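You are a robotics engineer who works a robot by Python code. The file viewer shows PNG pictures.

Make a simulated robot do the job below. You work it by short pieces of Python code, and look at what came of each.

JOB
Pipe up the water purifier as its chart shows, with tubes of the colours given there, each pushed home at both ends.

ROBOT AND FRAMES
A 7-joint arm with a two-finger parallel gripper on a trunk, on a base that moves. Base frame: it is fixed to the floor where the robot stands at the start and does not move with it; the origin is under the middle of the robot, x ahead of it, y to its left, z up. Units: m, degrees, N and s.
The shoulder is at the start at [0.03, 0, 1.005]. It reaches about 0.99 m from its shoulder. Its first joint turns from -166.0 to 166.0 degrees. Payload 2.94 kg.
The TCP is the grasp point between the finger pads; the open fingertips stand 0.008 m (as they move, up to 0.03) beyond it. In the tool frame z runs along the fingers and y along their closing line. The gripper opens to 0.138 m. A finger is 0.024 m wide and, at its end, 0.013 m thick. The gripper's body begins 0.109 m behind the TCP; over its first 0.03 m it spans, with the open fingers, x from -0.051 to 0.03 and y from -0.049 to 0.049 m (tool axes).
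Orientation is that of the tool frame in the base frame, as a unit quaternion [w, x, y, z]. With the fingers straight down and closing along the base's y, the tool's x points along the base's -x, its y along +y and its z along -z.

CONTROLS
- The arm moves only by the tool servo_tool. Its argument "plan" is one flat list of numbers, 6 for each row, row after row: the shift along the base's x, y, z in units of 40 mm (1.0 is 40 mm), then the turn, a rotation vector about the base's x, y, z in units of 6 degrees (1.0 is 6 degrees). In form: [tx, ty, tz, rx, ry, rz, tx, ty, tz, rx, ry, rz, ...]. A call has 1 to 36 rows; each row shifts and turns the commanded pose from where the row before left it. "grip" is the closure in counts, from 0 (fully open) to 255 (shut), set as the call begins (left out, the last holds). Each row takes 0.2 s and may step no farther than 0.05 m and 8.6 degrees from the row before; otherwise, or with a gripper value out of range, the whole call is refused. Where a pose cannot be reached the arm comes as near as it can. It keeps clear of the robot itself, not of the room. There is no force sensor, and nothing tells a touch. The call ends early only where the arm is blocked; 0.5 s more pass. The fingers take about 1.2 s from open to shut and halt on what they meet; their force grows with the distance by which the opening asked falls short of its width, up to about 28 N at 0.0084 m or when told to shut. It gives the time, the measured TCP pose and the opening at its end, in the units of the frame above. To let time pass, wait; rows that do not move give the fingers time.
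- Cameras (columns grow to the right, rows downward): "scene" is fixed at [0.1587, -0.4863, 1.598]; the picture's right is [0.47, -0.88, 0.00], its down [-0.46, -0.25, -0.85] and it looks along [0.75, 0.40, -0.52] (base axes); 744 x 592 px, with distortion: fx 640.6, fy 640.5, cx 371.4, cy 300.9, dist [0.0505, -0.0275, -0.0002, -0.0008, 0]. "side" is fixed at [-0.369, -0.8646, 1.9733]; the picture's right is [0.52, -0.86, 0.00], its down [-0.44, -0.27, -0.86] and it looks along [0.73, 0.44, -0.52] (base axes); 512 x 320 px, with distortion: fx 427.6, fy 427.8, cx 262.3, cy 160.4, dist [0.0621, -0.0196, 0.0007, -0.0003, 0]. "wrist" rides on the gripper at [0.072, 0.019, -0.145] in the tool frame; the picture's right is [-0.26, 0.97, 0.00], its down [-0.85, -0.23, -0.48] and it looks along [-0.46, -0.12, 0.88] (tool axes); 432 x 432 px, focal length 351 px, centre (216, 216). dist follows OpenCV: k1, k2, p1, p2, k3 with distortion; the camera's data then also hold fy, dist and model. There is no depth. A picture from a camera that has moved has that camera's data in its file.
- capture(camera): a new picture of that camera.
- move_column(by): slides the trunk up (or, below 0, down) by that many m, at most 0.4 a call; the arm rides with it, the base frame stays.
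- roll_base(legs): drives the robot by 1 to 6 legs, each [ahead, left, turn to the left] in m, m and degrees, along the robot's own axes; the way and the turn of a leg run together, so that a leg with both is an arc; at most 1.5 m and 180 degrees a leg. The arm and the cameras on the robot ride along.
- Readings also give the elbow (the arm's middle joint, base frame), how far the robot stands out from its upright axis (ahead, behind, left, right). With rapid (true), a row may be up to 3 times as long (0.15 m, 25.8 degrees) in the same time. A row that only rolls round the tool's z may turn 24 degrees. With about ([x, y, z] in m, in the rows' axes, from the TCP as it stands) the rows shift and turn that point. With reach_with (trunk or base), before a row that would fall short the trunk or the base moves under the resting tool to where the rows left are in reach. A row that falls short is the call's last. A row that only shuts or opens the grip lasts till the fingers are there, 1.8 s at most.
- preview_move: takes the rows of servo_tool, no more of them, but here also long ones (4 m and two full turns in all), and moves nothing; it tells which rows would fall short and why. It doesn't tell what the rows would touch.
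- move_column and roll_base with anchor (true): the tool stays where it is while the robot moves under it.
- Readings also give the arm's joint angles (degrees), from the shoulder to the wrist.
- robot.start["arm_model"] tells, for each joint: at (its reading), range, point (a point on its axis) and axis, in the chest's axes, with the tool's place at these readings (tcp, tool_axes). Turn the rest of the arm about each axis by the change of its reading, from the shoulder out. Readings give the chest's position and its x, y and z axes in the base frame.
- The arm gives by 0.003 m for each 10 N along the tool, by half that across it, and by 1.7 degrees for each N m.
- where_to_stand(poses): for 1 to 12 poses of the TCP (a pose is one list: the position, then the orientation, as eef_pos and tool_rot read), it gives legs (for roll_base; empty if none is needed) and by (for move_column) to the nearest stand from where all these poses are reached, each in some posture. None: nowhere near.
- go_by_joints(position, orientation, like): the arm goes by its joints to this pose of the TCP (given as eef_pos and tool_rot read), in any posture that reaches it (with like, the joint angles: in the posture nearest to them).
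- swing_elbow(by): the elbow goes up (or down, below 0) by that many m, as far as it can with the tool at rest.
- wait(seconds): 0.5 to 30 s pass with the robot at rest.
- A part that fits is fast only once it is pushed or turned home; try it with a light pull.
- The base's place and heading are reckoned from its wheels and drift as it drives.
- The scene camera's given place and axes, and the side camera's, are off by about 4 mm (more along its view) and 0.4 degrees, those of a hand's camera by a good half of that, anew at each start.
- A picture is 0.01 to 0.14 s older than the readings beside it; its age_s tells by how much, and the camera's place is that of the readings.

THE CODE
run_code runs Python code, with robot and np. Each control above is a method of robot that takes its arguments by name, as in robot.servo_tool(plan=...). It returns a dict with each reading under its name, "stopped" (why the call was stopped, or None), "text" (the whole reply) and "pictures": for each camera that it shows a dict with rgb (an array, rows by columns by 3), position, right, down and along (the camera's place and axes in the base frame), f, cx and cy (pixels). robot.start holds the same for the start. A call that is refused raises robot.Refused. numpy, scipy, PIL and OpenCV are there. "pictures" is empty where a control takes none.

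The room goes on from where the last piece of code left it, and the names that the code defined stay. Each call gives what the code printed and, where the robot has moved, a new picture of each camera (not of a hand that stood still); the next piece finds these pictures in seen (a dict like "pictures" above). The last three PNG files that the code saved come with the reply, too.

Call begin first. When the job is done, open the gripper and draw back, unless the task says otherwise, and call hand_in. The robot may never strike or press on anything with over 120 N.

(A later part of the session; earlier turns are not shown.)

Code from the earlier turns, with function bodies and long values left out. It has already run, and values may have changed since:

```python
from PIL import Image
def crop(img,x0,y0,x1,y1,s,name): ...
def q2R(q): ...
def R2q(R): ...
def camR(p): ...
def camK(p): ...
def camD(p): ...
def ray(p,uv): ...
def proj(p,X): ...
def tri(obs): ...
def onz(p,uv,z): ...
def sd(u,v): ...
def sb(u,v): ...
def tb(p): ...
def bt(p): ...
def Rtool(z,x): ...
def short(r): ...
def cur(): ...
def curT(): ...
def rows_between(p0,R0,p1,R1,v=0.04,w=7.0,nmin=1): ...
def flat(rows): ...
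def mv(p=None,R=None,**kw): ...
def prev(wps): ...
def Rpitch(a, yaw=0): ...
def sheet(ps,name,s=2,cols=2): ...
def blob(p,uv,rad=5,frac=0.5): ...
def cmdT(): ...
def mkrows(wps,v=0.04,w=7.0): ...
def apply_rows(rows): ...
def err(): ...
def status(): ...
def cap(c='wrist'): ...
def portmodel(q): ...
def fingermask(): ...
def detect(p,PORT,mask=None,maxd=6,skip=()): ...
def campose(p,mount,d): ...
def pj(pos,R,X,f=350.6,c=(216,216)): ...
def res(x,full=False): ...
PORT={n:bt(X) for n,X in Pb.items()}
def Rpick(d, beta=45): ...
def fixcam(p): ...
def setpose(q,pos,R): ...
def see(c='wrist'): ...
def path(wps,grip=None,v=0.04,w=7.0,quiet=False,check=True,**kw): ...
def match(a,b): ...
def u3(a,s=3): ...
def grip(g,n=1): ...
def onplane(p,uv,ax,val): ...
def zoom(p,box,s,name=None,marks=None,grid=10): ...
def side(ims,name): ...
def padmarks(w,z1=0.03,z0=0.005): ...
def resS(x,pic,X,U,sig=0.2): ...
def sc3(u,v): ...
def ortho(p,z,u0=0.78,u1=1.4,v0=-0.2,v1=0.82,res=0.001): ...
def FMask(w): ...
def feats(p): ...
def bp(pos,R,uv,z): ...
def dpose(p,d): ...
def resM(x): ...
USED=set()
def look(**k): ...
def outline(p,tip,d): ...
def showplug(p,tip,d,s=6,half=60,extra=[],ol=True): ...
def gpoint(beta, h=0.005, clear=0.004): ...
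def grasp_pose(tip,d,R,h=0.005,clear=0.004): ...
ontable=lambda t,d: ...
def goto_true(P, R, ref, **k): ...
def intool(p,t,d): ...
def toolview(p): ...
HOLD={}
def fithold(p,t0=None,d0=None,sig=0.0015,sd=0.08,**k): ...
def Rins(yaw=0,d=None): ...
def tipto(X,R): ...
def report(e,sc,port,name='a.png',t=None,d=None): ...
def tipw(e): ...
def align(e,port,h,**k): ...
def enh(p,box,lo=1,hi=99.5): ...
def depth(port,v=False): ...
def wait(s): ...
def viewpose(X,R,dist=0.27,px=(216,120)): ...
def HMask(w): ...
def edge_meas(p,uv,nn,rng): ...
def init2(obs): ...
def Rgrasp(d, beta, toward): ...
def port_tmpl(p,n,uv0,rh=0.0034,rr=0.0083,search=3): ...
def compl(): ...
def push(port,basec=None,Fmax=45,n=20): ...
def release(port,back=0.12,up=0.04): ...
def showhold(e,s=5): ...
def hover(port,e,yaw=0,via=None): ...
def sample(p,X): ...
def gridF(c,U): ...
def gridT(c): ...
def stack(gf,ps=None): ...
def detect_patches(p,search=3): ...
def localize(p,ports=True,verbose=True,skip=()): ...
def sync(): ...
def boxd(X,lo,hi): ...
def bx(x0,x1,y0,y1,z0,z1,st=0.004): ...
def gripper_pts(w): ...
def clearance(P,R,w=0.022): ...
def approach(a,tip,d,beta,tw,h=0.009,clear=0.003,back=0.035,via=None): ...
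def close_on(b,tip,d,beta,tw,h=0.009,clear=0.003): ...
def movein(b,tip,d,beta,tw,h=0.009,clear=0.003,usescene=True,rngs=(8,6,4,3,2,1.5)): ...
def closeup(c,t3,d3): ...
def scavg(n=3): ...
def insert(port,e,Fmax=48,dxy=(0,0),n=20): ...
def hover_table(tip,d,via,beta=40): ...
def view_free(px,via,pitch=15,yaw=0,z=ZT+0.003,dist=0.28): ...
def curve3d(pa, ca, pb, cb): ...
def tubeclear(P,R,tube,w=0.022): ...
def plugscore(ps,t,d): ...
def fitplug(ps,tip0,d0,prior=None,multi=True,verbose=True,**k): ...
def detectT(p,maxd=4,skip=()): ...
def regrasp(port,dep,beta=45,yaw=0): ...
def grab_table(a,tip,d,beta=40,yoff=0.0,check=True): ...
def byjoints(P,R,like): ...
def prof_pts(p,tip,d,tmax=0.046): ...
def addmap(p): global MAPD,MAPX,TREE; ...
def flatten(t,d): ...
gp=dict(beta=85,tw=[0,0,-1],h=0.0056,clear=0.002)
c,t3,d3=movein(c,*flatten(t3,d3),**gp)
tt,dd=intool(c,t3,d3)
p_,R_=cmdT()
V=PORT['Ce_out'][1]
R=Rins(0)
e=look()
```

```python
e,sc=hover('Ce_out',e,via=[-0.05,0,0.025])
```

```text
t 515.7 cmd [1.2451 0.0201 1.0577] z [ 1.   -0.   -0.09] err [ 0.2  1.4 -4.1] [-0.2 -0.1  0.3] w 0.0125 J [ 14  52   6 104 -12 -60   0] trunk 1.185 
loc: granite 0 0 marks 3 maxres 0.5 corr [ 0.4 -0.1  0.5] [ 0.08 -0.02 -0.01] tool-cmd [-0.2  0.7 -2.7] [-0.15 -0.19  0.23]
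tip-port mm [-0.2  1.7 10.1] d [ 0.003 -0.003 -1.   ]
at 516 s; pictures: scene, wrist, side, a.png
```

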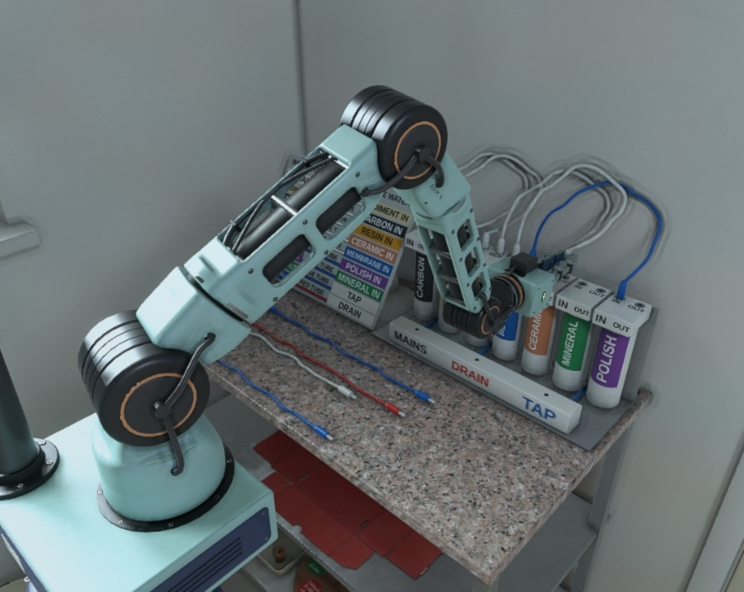

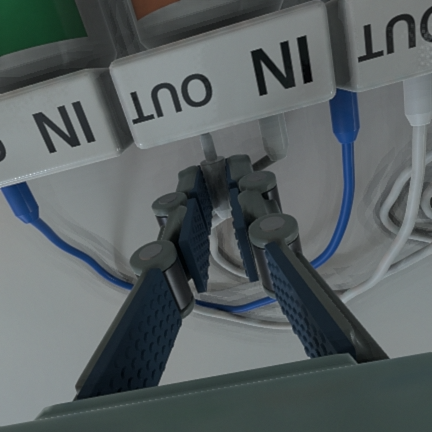

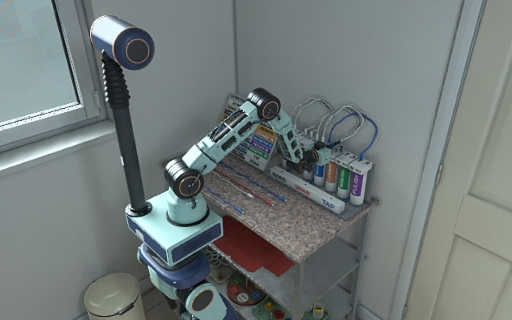

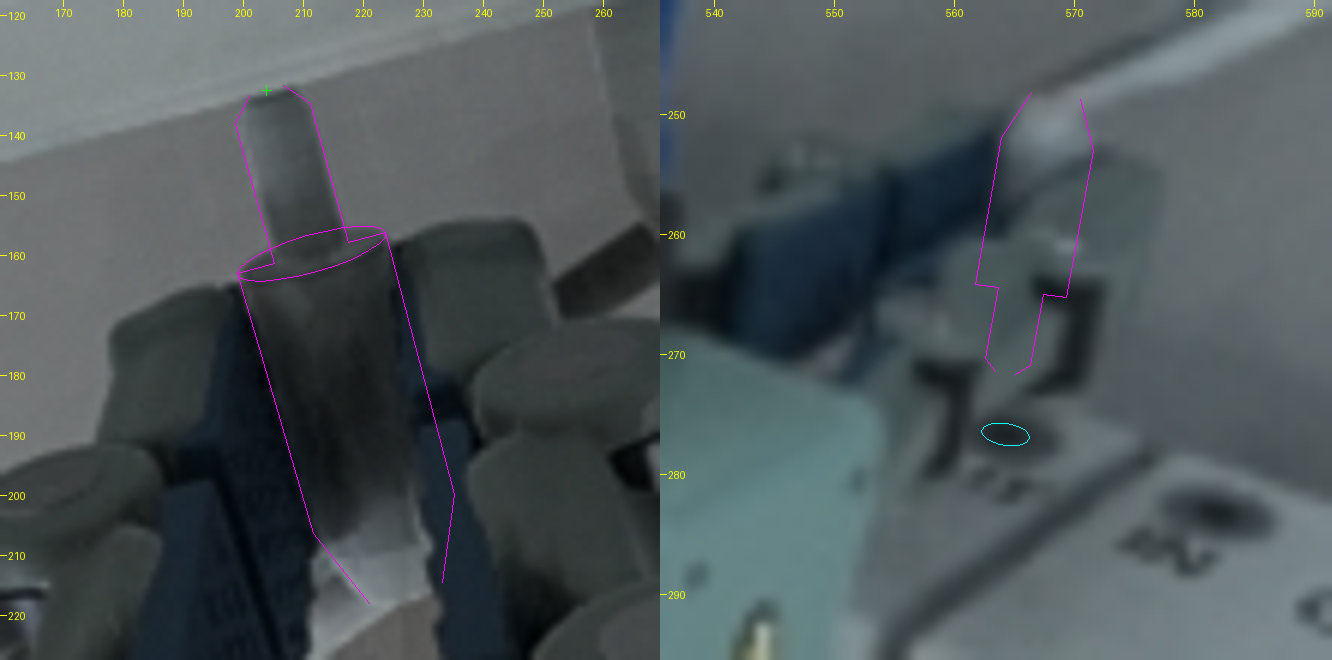

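```python
e,ok=insert('Ce_out',e,Fmax=26)
print(ok)
```

```text
hover [ 0.2 -0.9  4.6] marks {'fI4': 0.0, 'fO4': 0.2, 'fI5': 0.0}
hover [ 0.  -0.2  1.3]
 2.3(0.6,-0.1) F7; 4.1(0.6,-0.2) F14; 4.7(0.6,-0.2) F23; 6.6(0.6,-0.1) F15; 7.3(0.6,-0.2) F22; 7.4(0.6,-0.2) F26; 7.4(0.6,-0.2) F26;stall

False
at 523 s; pictures: scene, wrist, side, a.png
```

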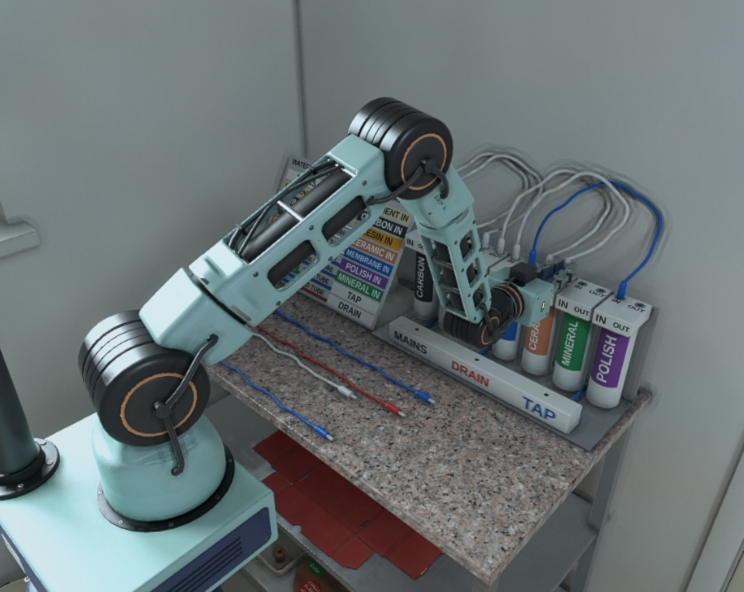

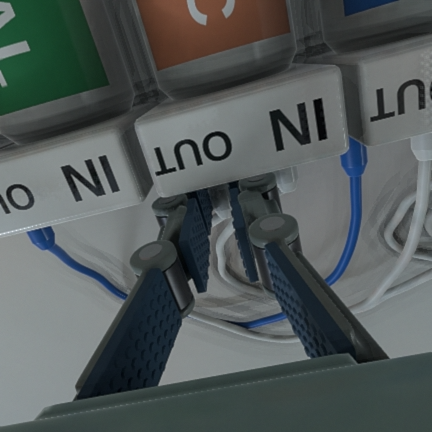

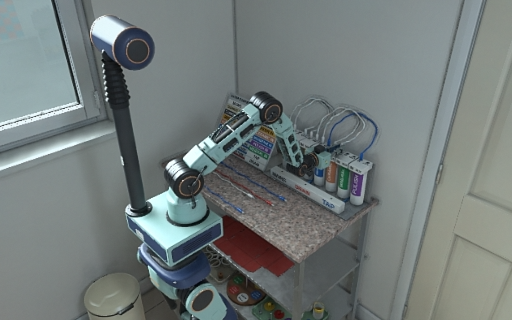

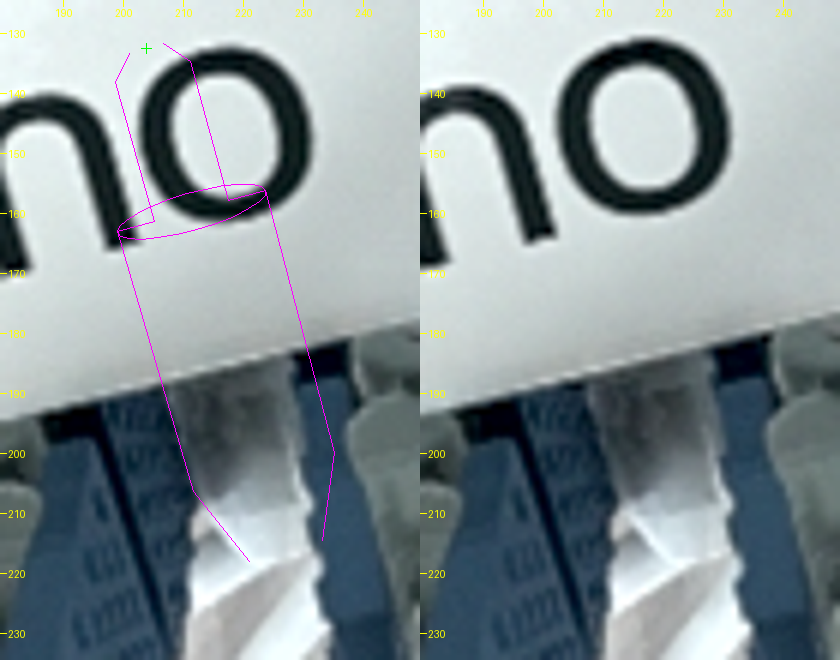

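```python
r_=regrasp('Ce_out',0.0078)
```

```text
grip 216 w 0.0217 
t 528.6 cmd [1.2475 0.0189 1.0537] z [ 0.7  -0.   -0.71] err [ 1.3  1.4 -0.4] [ 0.3 -0.4  0.4] w 0.0217 J [ 19  42  17  86 -20   8   7] trunk 1.185 
loc: granite 0 0 marks 10 maxres 0.9 corr [ 0.2 -0.7  0.4] [-0.05  0.05 -0.02] tool-cmd [ 1.5  0.1 -0.2] [ 0.21 -0.4   0.36]
plug tip [1.2698 0.0184 1.006 ] d [-0.096  0.006 -0.995] score -16/60
standing plug [ 0.1 -0.1 -8.9]
grip 255 w 0.0122
at 529 s; pictures: scene, wrist, side, b.png
```

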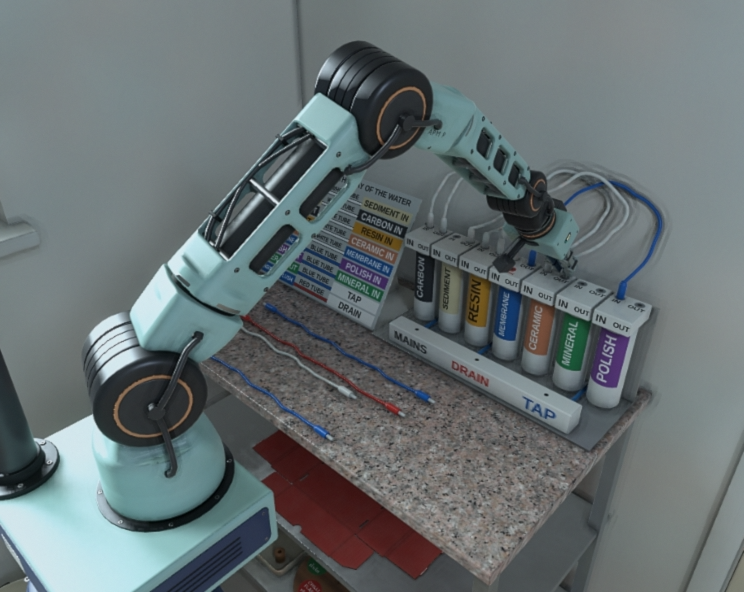

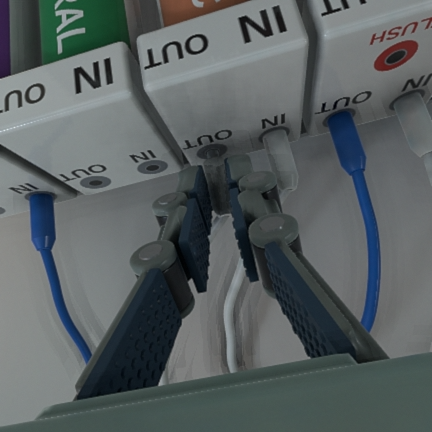

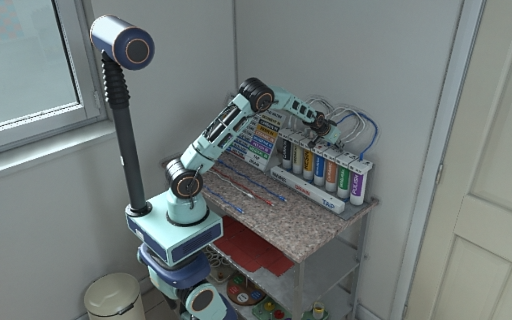

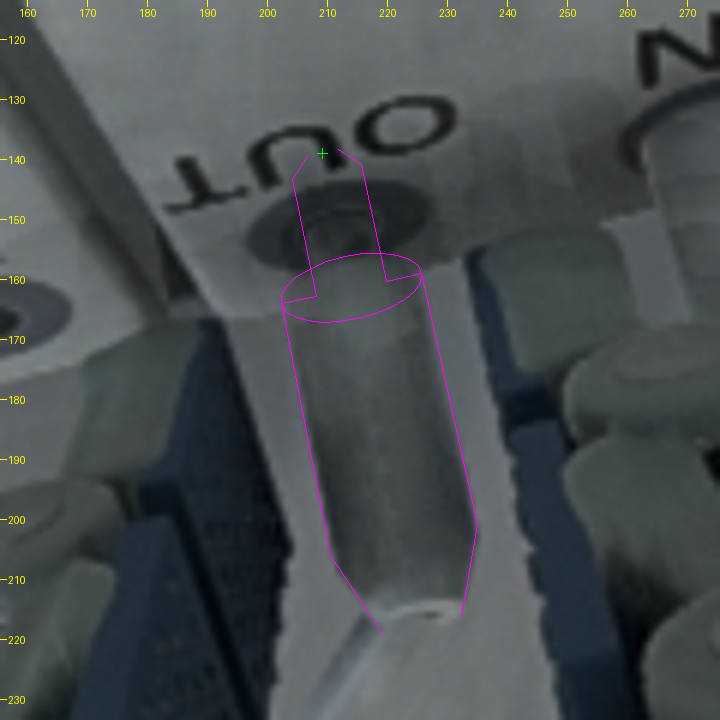

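```python
r_=push('Ce_out',None,Fmax=48)
print(r_[1] if isinstance(r_,tuple) else r_)
```

```text
7.8(-0.0,0.0) F0; 7.8(0.0,0.0) F12; 8.4(0.0,-0.0) F23; 9.6(0.1,-0.0) F30; 9.8(0.1,-0.0) F36; 13.4(0.1,-0.0) F27; 14.2(0.1,-0.1) F30; 14.2(0.2,-0.1) F36;
pull test: depth 14.2 -> 14.2, F~-8
True
at 539 s; pictures: scene, wrist, side, a.png
```

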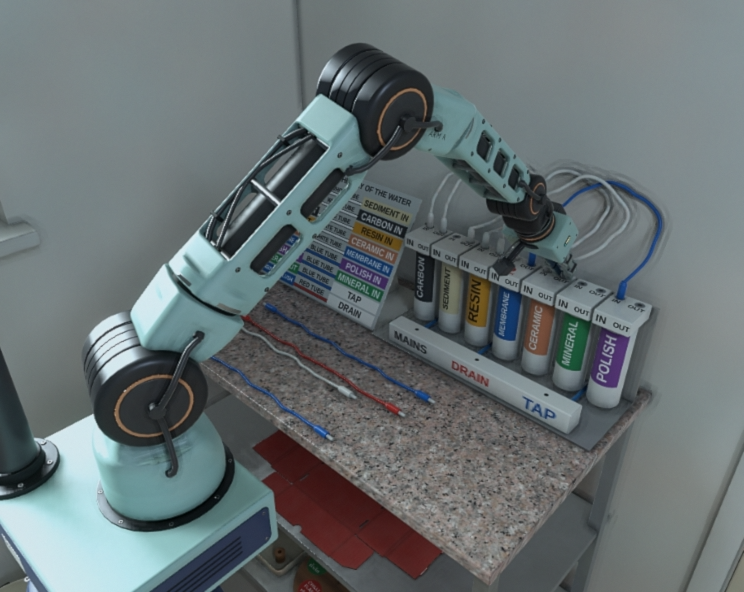

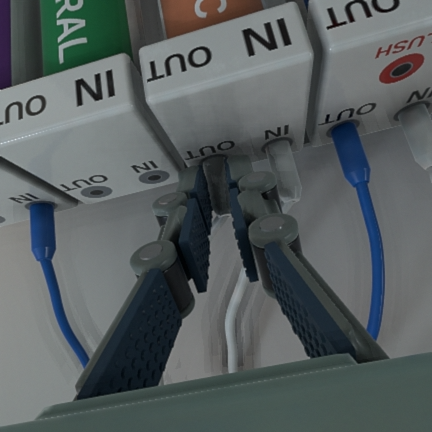

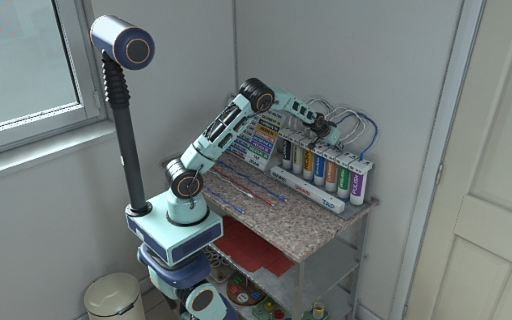

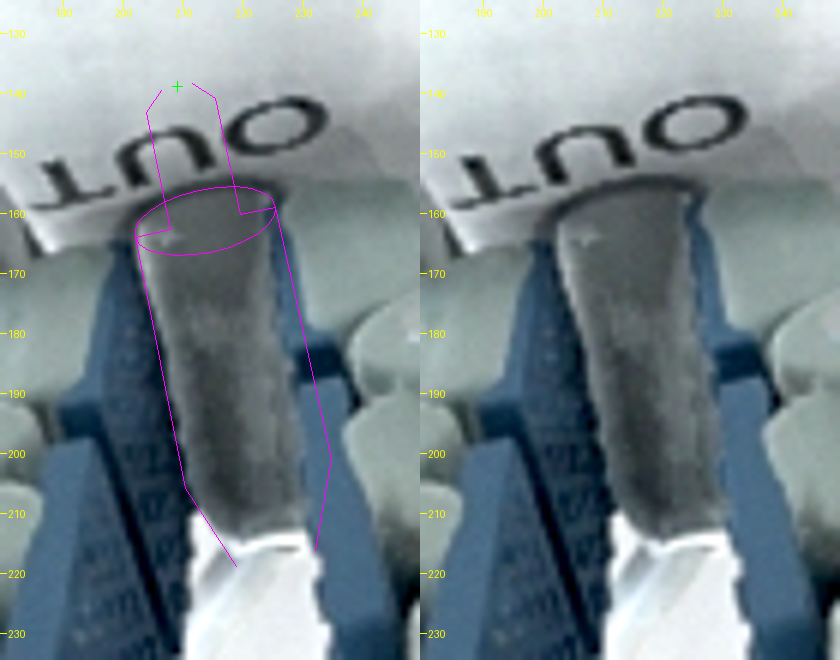

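```python
release('Ce_out'); sync()
print(USED)
import inspect
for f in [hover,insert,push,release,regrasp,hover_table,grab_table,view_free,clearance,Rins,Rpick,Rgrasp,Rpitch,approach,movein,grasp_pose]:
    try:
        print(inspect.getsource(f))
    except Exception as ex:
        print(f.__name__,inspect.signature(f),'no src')
```

```text
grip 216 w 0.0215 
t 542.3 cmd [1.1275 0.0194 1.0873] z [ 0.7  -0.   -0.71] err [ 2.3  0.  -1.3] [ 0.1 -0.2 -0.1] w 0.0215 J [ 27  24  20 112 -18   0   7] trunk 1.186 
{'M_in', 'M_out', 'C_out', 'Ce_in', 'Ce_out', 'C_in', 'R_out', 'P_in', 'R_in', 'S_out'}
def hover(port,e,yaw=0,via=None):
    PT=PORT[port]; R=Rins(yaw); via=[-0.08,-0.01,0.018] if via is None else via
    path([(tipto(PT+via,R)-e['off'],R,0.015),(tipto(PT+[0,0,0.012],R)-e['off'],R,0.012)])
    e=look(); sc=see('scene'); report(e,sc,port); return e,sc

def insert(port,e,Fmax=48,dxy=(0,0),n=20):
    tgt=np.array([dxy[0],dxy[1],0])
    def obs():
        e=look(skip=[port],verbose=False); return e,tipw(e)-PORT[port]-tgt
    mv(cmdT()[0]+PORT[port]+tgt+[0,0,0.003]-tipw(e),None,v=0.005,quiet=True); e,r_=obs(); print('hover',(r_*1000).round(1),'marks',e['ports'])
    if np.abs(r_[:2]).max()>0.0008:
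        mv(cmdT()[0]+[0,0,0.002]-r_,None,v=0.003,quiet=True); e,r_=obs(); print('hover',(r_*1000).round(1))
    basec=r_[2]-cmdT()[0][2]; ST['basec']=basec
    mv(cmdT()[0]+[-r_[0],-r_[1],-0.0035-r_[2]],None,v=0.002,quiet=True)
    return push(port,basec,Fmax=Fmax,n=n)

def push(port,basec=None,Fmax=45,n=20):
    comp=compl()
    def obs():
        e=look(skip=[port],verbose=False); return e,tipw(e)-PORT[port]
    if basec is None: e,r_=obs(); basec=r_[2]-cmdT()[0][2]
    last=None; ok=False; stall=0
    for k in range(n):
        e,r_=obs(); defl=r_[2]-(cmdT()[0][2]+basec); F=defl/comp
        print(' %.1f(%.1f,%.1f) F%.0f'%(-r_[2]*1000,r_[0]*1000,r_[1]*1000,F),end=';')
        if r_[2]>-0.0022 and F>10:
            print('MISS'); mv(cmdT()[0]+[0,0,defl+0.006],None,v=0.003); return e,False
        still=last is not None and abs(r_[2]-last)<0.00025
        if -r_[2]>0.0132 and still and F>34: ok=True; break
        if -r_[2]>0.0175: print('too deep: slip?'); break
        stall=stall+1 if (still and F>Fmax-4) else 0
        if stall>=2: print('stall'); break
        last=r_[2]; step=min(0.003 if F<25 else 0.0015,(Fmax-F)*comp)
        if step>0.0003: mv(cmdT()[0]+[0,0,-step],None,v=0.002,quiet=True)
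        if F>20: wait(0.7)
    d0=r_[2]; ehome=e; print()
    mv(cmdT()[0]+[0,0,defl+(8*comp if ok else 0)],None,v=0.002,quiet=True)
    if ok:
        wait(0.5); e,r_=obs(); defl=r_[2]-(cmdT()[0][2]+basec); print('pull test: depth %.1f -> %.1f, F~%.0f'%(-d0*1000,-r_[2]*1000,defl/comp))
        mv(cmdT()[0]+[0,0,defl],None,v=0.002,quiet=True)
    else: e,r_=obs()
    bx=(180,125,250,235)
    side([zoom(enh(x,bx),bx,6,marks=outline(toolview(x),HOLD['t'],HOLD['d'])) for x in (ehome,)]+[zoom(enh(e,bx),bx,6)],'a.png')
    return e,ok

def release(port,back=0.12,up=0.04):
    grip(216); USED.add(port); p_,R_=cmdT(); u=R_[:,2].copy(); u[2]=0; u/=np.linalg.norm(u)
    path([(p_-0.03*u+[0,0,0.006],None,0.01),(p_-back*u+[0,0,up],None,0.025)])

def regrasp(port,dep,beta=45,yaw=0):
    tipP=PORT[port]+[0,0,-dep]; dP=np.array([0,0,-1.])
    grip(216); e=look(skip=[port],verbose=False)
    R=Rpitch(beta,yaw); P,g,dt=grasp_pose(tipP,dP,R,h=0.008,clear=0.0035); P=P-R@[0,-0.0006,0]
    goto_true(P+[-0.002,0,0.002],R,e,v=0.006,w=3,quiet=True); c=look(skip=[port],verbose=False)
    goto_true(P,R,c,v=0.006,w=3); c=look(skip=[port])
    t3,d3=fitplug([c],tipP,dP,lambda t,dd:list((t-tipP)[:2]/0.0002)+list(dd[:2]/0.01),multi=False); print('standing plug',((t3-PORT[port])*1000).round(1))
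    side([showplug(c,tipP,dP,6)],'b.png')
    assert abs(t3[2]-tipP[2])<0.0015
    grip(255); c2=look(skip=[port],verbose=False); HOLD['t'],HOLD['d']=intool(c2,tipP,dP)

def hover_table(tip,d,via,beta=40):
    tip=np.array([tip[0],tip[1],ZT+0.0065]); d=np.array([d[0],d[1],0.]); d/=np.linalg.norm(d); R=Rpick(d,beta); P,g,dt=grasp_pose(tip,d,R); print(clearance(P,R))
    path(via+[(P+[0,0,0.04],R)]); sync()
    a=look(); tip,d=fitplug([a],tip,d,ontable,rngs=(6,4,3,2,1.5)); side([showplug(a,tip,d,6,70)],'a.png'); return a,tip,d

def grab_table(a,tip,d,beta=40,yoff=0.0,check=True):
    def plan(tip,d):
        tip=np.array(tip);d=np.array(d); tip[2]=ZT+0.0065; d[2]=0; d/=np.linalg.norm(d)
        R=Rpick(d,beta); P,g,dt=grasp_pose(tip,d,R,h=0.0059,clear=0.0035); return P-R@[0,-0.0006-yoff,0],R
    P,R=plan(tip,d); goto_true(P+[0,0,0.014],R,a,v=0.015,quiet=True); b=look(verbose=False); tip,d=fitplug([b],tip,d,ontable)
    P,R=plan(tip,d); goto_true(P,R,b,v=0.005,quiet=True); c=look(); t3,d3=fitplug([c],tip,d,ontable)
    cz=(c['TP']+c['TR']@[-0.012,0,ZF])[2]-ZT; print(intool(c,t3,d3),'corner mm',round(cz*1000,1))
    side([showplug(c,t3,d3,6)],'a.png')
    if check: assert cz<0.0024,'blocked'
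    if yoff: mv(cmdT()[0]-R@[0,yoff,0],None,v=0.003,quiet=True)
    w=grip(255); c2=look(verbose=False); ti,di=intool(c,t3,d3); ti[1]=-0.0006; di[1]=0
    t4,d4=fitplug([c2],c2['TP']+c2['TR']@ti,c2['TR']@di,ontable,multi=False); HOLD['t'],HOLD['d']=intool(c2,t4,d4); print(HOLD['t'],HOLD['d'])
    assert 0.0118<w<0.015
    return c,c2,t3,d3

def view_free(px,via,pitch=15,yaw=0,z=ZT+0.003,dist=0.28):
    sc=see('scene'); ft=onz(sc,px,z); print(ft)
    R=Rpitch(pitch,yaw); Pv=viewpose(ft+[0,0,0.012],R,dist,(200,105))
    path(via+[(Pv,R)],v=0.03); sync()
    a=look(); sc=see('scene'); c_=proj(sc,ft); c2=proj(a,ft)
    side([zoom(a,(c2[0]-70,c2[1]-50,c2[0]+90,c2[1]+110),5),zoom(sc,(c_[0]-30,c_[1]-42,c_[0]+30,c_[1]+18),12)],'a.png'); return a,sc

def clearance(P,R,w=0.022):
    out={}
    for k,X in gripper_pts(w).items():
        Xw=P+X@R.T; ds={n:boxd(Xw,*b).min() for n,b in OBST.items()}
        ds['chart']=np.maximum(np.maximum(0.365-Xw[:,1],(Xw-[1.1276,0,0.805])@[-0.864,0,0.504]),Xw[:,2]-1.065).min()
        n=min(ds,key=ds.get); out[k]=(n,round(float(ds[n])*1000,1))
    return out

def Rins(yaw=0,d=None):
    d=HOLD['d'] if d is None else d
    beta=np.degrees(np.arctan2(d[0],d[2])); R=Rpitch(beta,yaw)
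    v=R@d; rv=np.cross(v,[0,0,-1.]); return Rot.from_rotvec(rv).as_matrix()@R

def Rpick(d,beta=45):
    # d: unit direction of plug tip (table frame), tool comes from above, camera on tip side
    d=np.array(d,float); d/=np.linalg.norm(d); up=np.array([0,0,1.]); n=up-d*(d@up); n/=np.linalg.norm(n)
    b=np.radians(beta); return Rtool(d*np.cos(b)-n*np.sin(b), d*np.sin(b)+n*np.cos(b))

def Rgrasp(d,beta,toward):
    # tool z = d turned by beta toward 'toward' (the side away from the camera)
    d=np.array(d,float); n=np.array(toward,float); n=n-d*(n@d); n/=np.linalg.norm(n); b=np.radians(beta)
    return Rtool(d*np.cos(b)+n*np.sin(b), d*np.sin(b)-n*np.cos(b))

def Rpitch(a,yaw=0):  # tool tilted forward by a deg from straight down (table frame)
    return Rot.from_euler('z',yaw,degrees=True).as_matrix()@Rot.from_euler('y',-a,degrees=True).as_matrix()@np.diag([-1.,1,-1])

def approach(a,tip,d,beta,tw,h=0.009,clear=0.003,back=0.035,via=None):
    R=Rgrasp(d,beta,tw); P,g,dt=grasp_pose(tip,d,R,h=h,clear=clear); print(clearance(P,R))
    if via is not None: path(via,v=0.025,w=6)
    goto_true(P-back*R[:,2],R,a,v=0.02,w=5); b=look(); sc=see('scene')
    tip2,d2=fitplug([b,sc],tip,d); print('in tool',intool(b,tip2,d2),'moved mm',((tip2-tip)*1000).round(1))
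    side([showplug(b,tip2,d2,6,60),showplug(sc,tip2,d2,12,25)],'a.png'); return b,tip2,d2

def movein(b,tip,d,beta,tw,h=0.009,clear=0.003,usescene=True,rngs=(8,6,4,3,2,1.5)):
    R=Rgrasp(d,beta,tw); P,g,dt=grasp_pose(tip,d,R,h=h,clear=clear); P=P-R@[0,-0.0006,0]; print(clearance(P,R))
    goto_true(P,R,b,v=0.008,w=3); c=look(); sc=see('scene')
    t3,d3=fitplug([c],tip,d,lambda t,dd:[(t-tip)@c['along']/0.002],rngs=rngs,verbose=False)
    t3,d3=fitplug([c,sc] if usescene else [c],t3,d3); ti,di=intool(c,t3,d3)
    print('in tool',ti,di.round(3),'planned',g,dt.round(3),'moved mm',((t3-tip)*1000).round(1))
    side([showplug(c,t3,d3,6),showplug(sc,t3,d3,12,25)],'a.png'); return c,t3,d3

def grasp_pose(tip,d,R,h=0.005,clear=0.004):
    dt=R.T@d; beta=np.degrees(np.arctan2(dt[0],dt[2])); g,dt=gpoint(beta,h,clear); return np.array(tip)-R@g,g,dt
at 542 s; pictures: scene, wrist, side
```

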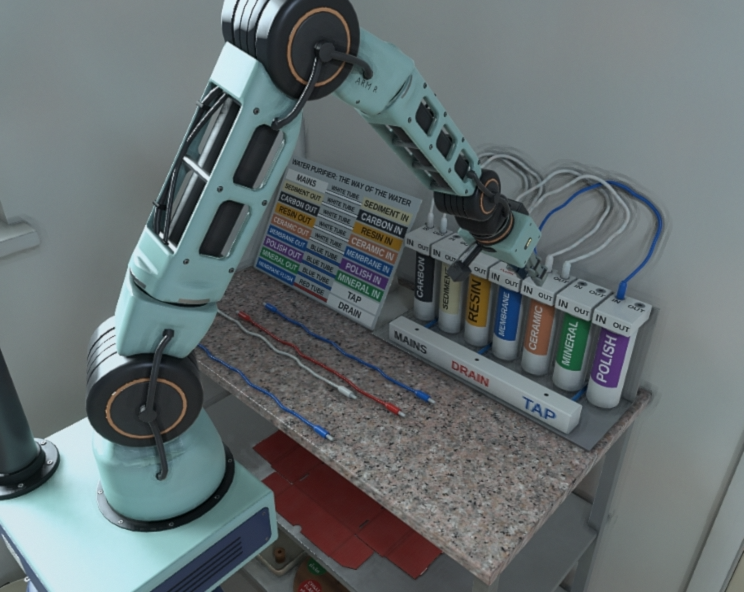

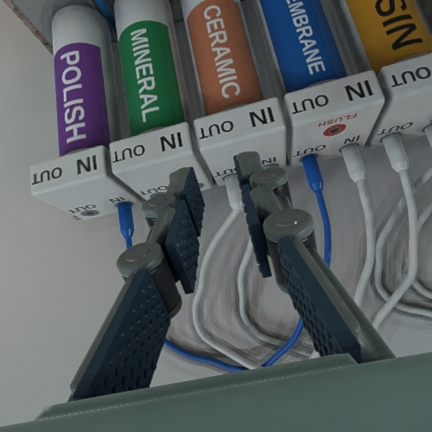

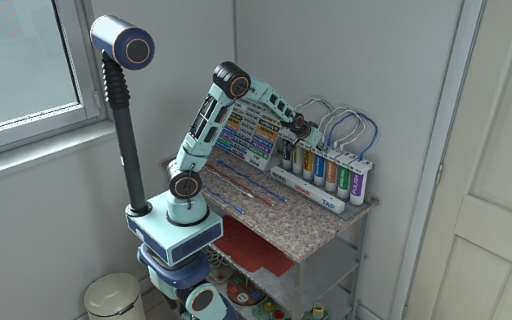

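```python
import linecache
fn=hover.__code__.co_filename
ks=[k for k in linecache.cache if k[:4]==fn[:4]]
R=Rpick([0,1,0],40)
a,tip,d=hover_table([1.033,0.624],[0,1],[([1.02,0.05,1.08],Rpitch(20,0)),([0.98,0.25,1.0],Rpitch(0,-80)),([0.96,0.4,0.92],R)])
```

```text
{'finger': ('table', 1.5), 'knuckle': ('table', 18.0), 'body': ('table', 60.3), 'cam': ('chart', 121.4)}
t 548.6 cmd [1.033  0.5759 0.8691] z [-0.    0.77 -0.64] err [-1.5  0.8  3.2] [-0.2  0.1  0.4] w 0.0215 J [-5 75 40 72 24 26 81] trunk 1.187 
loc: granite 956 929 marks 0 maxres 0 corr [ 1.  -1.1 -0.7] [ 0.18 -0.1  -0.  ] tool-cmd [ 1.1 -1.1 -0.8] [ 0.19 -0.06 -0.05]
plug tip [1.0322 0.6241 0.8064] d [0.008 1.    0.001] score 38/60
at 549 s; pictures: scene, wrist, side, a.png
```

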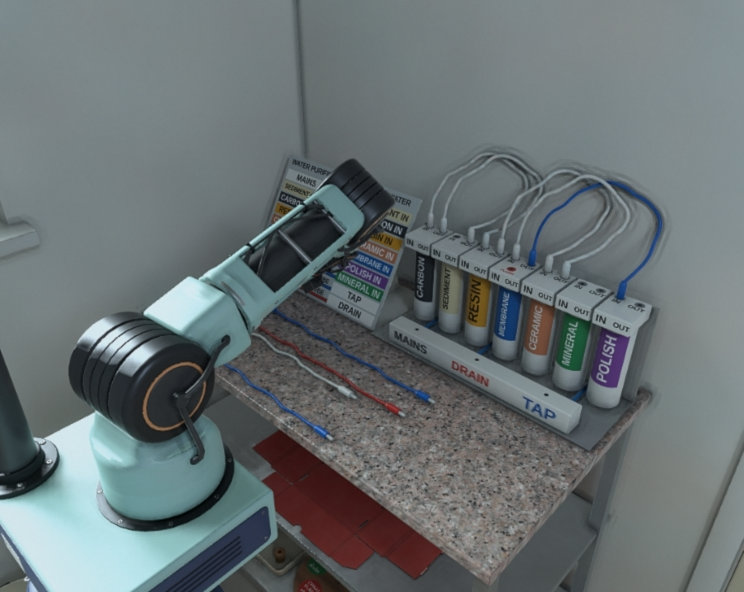

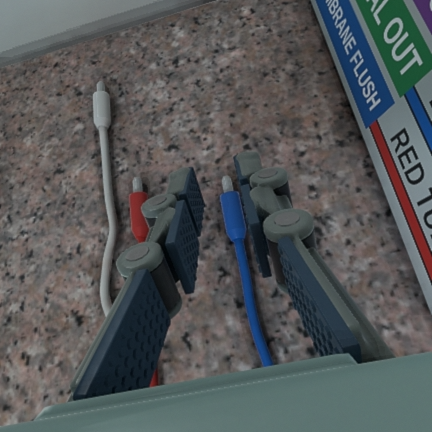

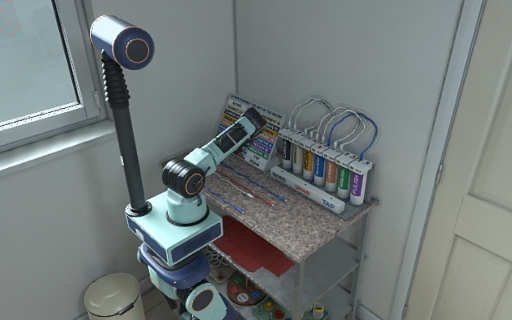

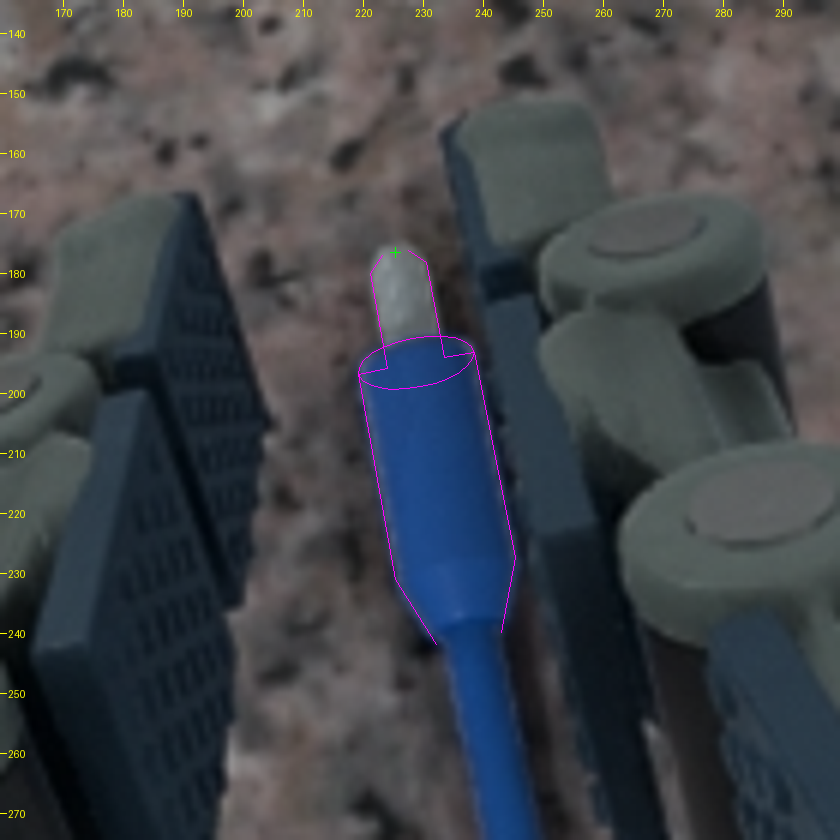

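```python
c,c2,t3,d3=grab_table(a,tip,d)
sync(); p_,R_=cmdT()
path([(p_+[0,0,0.02],None,0.01),(tipto([1.025,0.59,0.95],R_),None),(tipto([1.015,0.49,1.12],R_),None),(tipto([1.0,0.33,1.28],R_),None)],v=0.02); e1=see()
path([(tipto([0.92,0.10,1.28],R_),None)],v=0.014); wait(1.5); e2=see()
side([showhold(c2),showhold(e1),showhold(e2)],'a.png')
```

```text
plug tip [1.0322 0.6242 0.8066] d [0.005 1.    0.006] score 44/60
loc: granite 719 689 marks 0 maxres 0 corr [ 1.1 -1.8  0.4] [ 0.15 -0.02 -0.11] tool-cmd [ 1.3 -2.1 -1.4] [ 0.25 -0.23  0.02]
plug tip [1.0322 0.6242 0.8065] d [0.003 1.    0.003] score 39/60
(array([0.014 , 0.0003, 0.0511]), array([ 0.6448, -0.0026,  0.7643])) corner mm 0.9
grip 255 w 0.0134 
plug tip [1.0311 0.6242 0.8065] d [-0.002  1.     0.004] score 32/60
[ 0.0144 -0.0009  0.0507] [ 0.6439 -0.0076  0.7651]
t 557.7 cmd [1.0007 0.2819 1.3016] z [ 0.    0.77 -0.64] err [1.  0.1 0.3] [-0.1 -0.1 -0.1] w 0.0134 J [37 25 49 83 32 75 90] trunk 1.187 
t 561.8 cmd [0.9207 0.0519 1.3016] z [ 0.    0.77 -0.64] err [0.9 0.1 1.9] [ 0.  -0.1 -0.1] w 0.0134 J [64 22 44 85 31 97 69] trunk 1.187
at 564 s; pictures: scene, wrist, side, a.png
```

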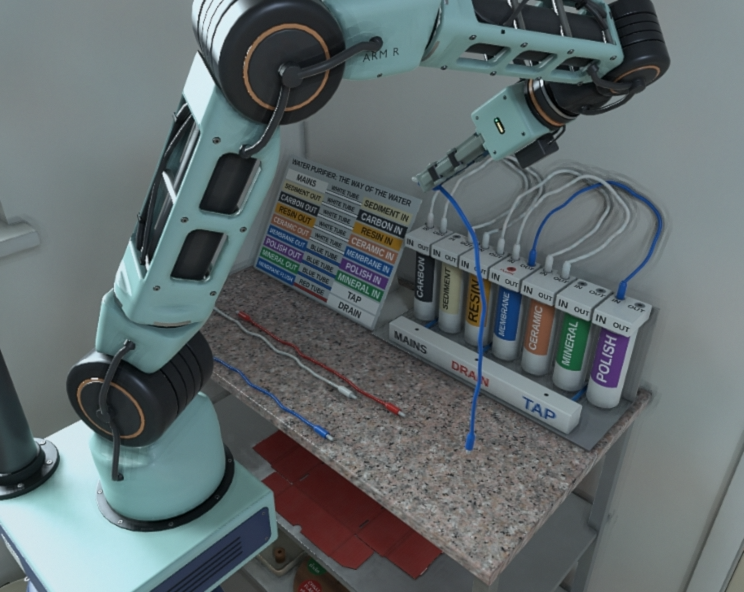

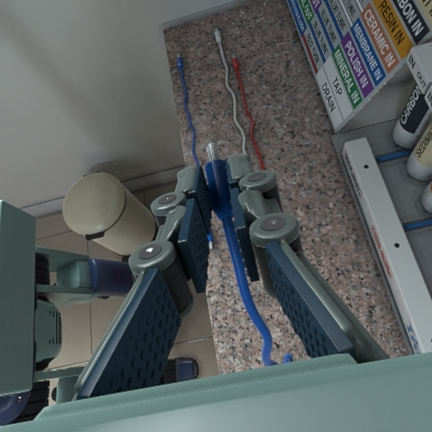

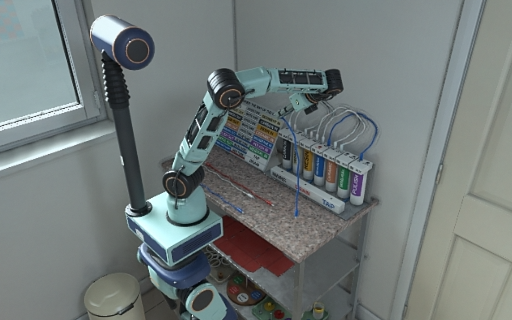

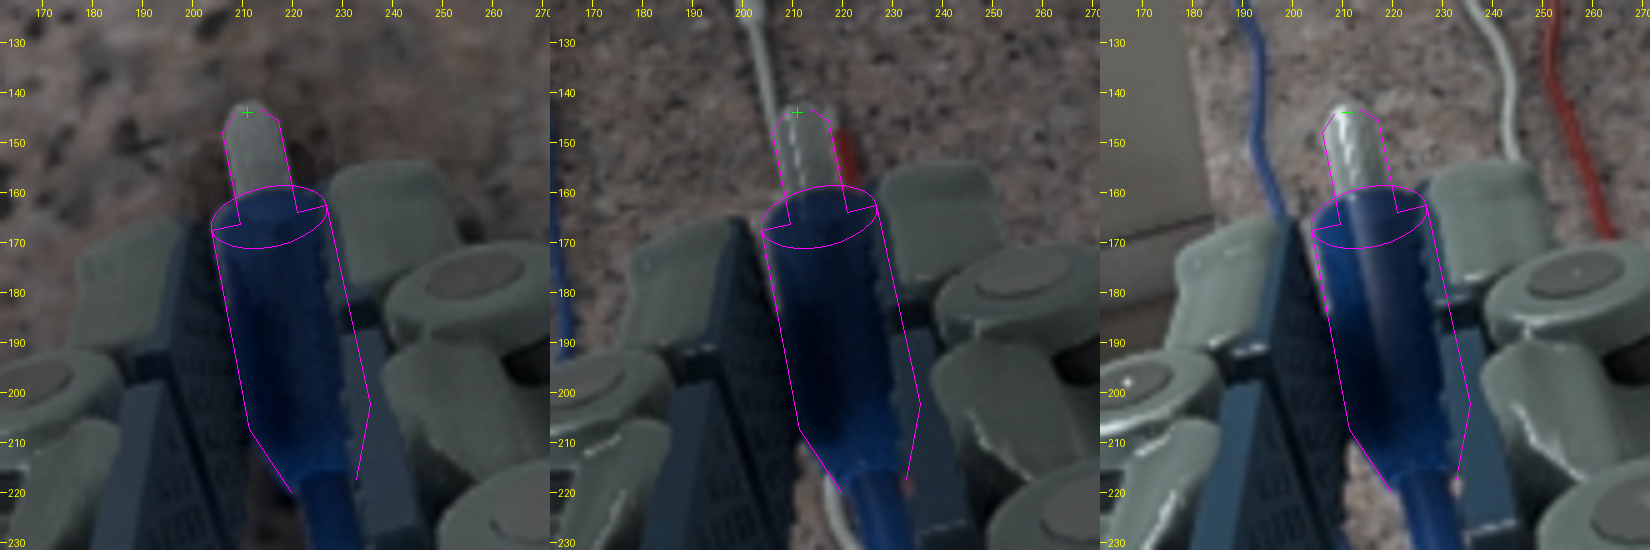

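```python
sync(); p_,R_=cmdT(); R=Rins(0)
path([(tipto([0.92,0.095,1.24],R_),None,0.012),(tipto([0.94,0.11,1.17],R_),None,0.012),(tipto([1.05,0.085,1.02],R),R,0.012)],w=5)
e=look(); sc1=see('scene')
e,sc=hover('Mi_in',e,via=[-0.09,0.0,0.012])
side([zoom(sc1,(400,130,700,560),2,grid=20),zoom(sc,(400,130,700,560),2,grid=20)],'b.png')
```

```text
t 573.0 cmd [1.0283 0.0855 1.0681] z [ 0.64  0.01 -0.77] err [ 1.  -1.1 -1.2] [-0.   0.2  0.1] w 0.0134 J [  5  13   3 129 -37  -2  35] trunk 1.187 
loc: granite 57 57 marks 5 maxres 0.3 corr [ 1.4  0.3 -0.1] [-0.06  0.06 -0.02] tool-cmd [ 1.9 -1.7 -1.1] [0.   0.21 0.03]
t 577.8 cmd [ 1.2461 -0.0143  1.0761] z [ 0.64  0.01 -0.77] err [ 0.4 -2.  -2.5] [-0.   0.2  0.1] w 0.0134 J [ 36  48  41  79 -45  26  19] trunk 1.185 
loc: granite 0 0 marks 11 maxres 0.3 corr [0. 0. 1.] [-0.01 -0.02  0.03] tool-cmd [ 0.6 -1.9 -1.8] [-0.03  0.18  0.09]
tip-port mm [-1.4 -0.3 11.2] d [-0.003 -0.001 -1.   ]
at 578 s; pictures: scene, wrist, side, a.png, b.png
```

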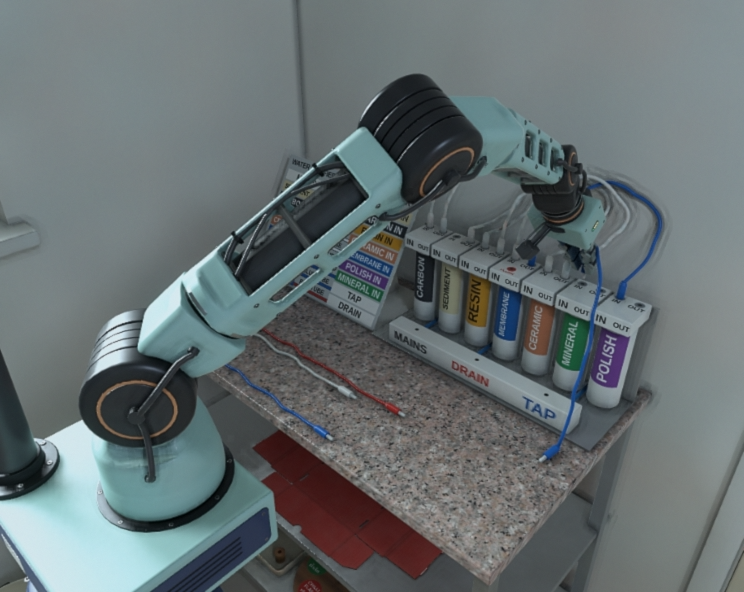

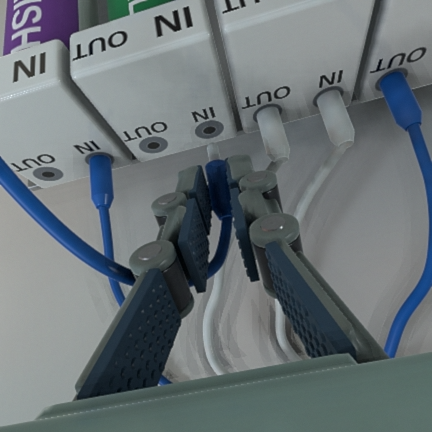

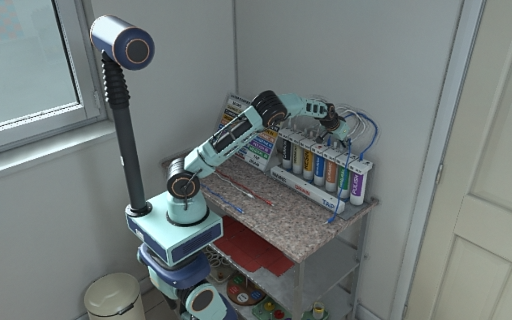

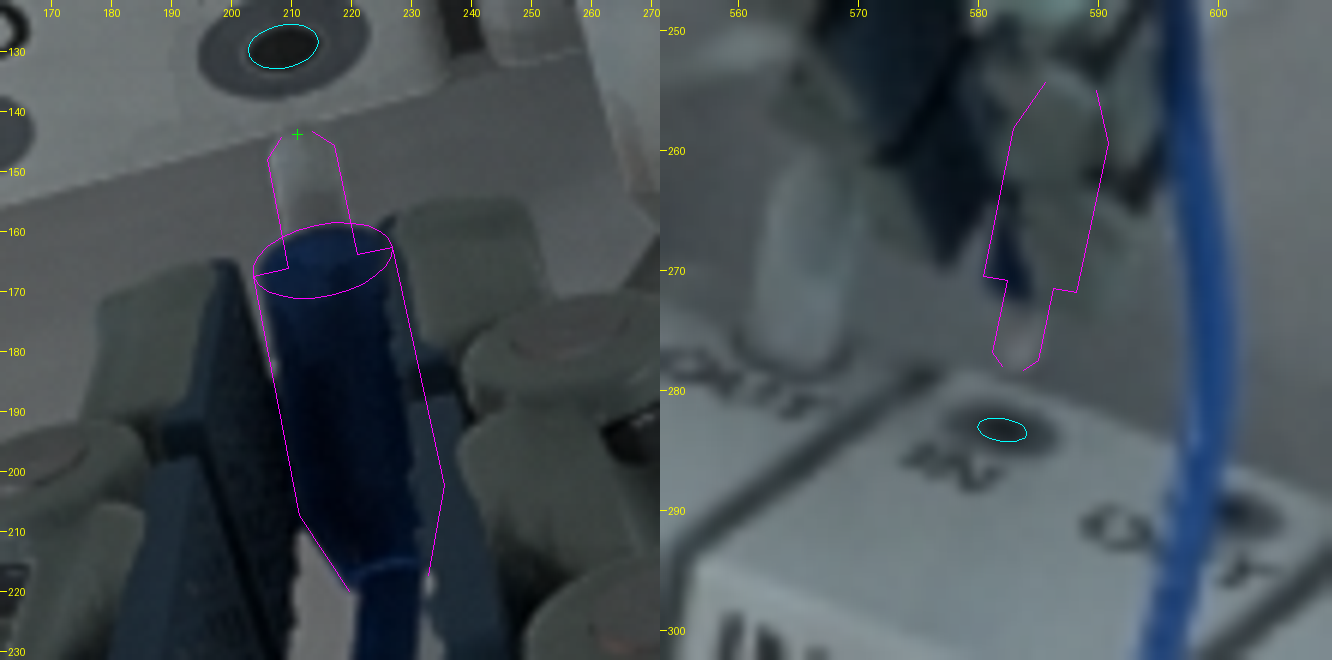

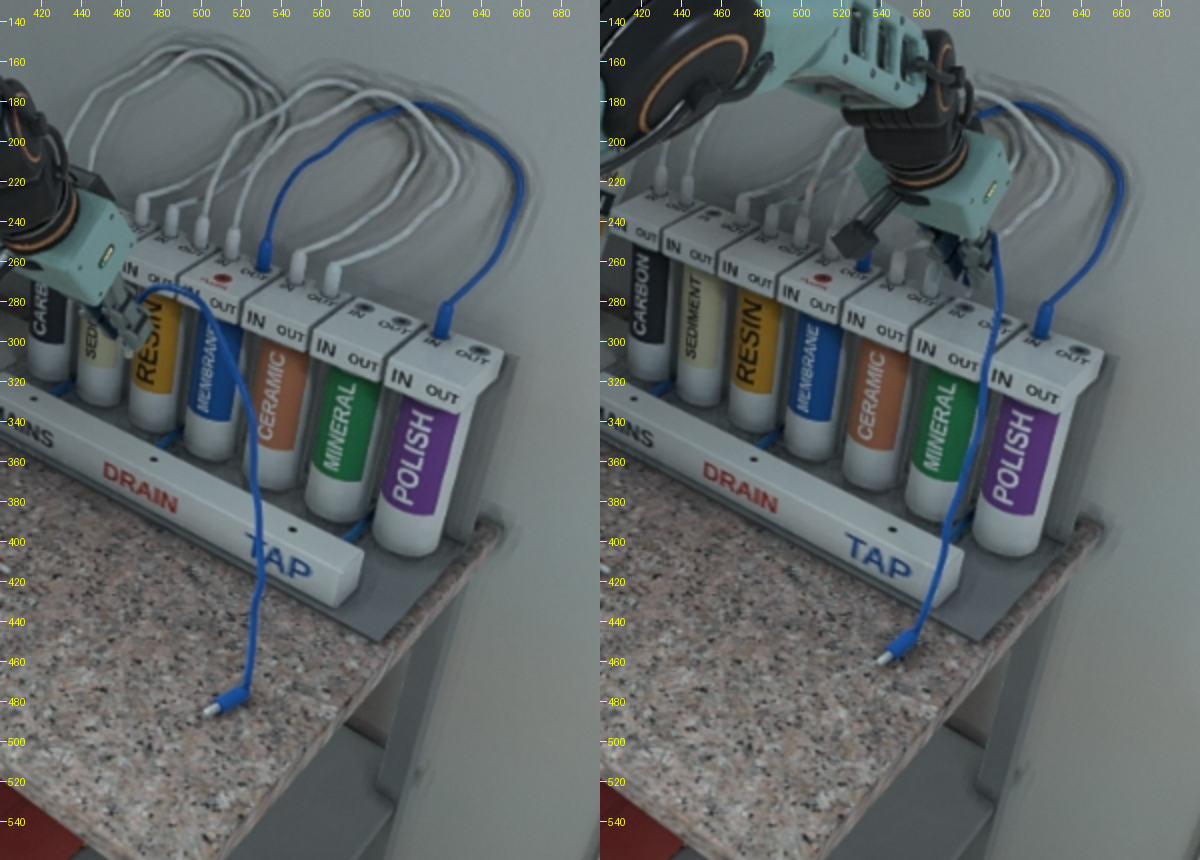

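```python
e,ok=insert('Mi_in',e); print(ok); Image.open('a.png').save('b.png')
assert ok
release('Mi_in'); sync()
sc=see('scene')
side([zoom(sc,(440,130,700,520),3,grid=20)],'c.png')
```

```text
hover [0.5 0.4 4. ] marks {'Mi_out': 0.1, 'P_out': 0.0, 'tI4': 0.0, 'tO4': 0.1, 'tI5': 0.1, 'tO5': 0.1, 'fI5': 0.1, 'fO5': 0.0, 'tI6': 0.4}
 3.0(0.4,-0.2) F2; 4.7(0.4,-0.2) F7; 8.1(0.4,-0.2) F6; 8.7(0.4,-0.2) F15; 9.4(0.4,-0.2) F24; 10.3(0.4,-0.2) F32; 13.4(0.4,-0.2) F26; 14.6(0.4,-0.2) F27; 14.6(0.4,-0.2) F33; 14.6(0.5,-0.2) F39;
pull test: depth 14.6 -> 14.6, F~-8
True
grip 216 w 0.0211 
t 595.8 cmd [ 1.127  -0.0155  1.0893] z [ 0.64  0.01 -0.77] err [ 1.2 -1.3 -0.9] [ 0.   0.2 -0. ] w 0.0211 J [ 48  30  42 106 -41  14  20] trunk 1.185
at 596 s; pictures: scene, wrist, side, a.png, b.png, c.png
```

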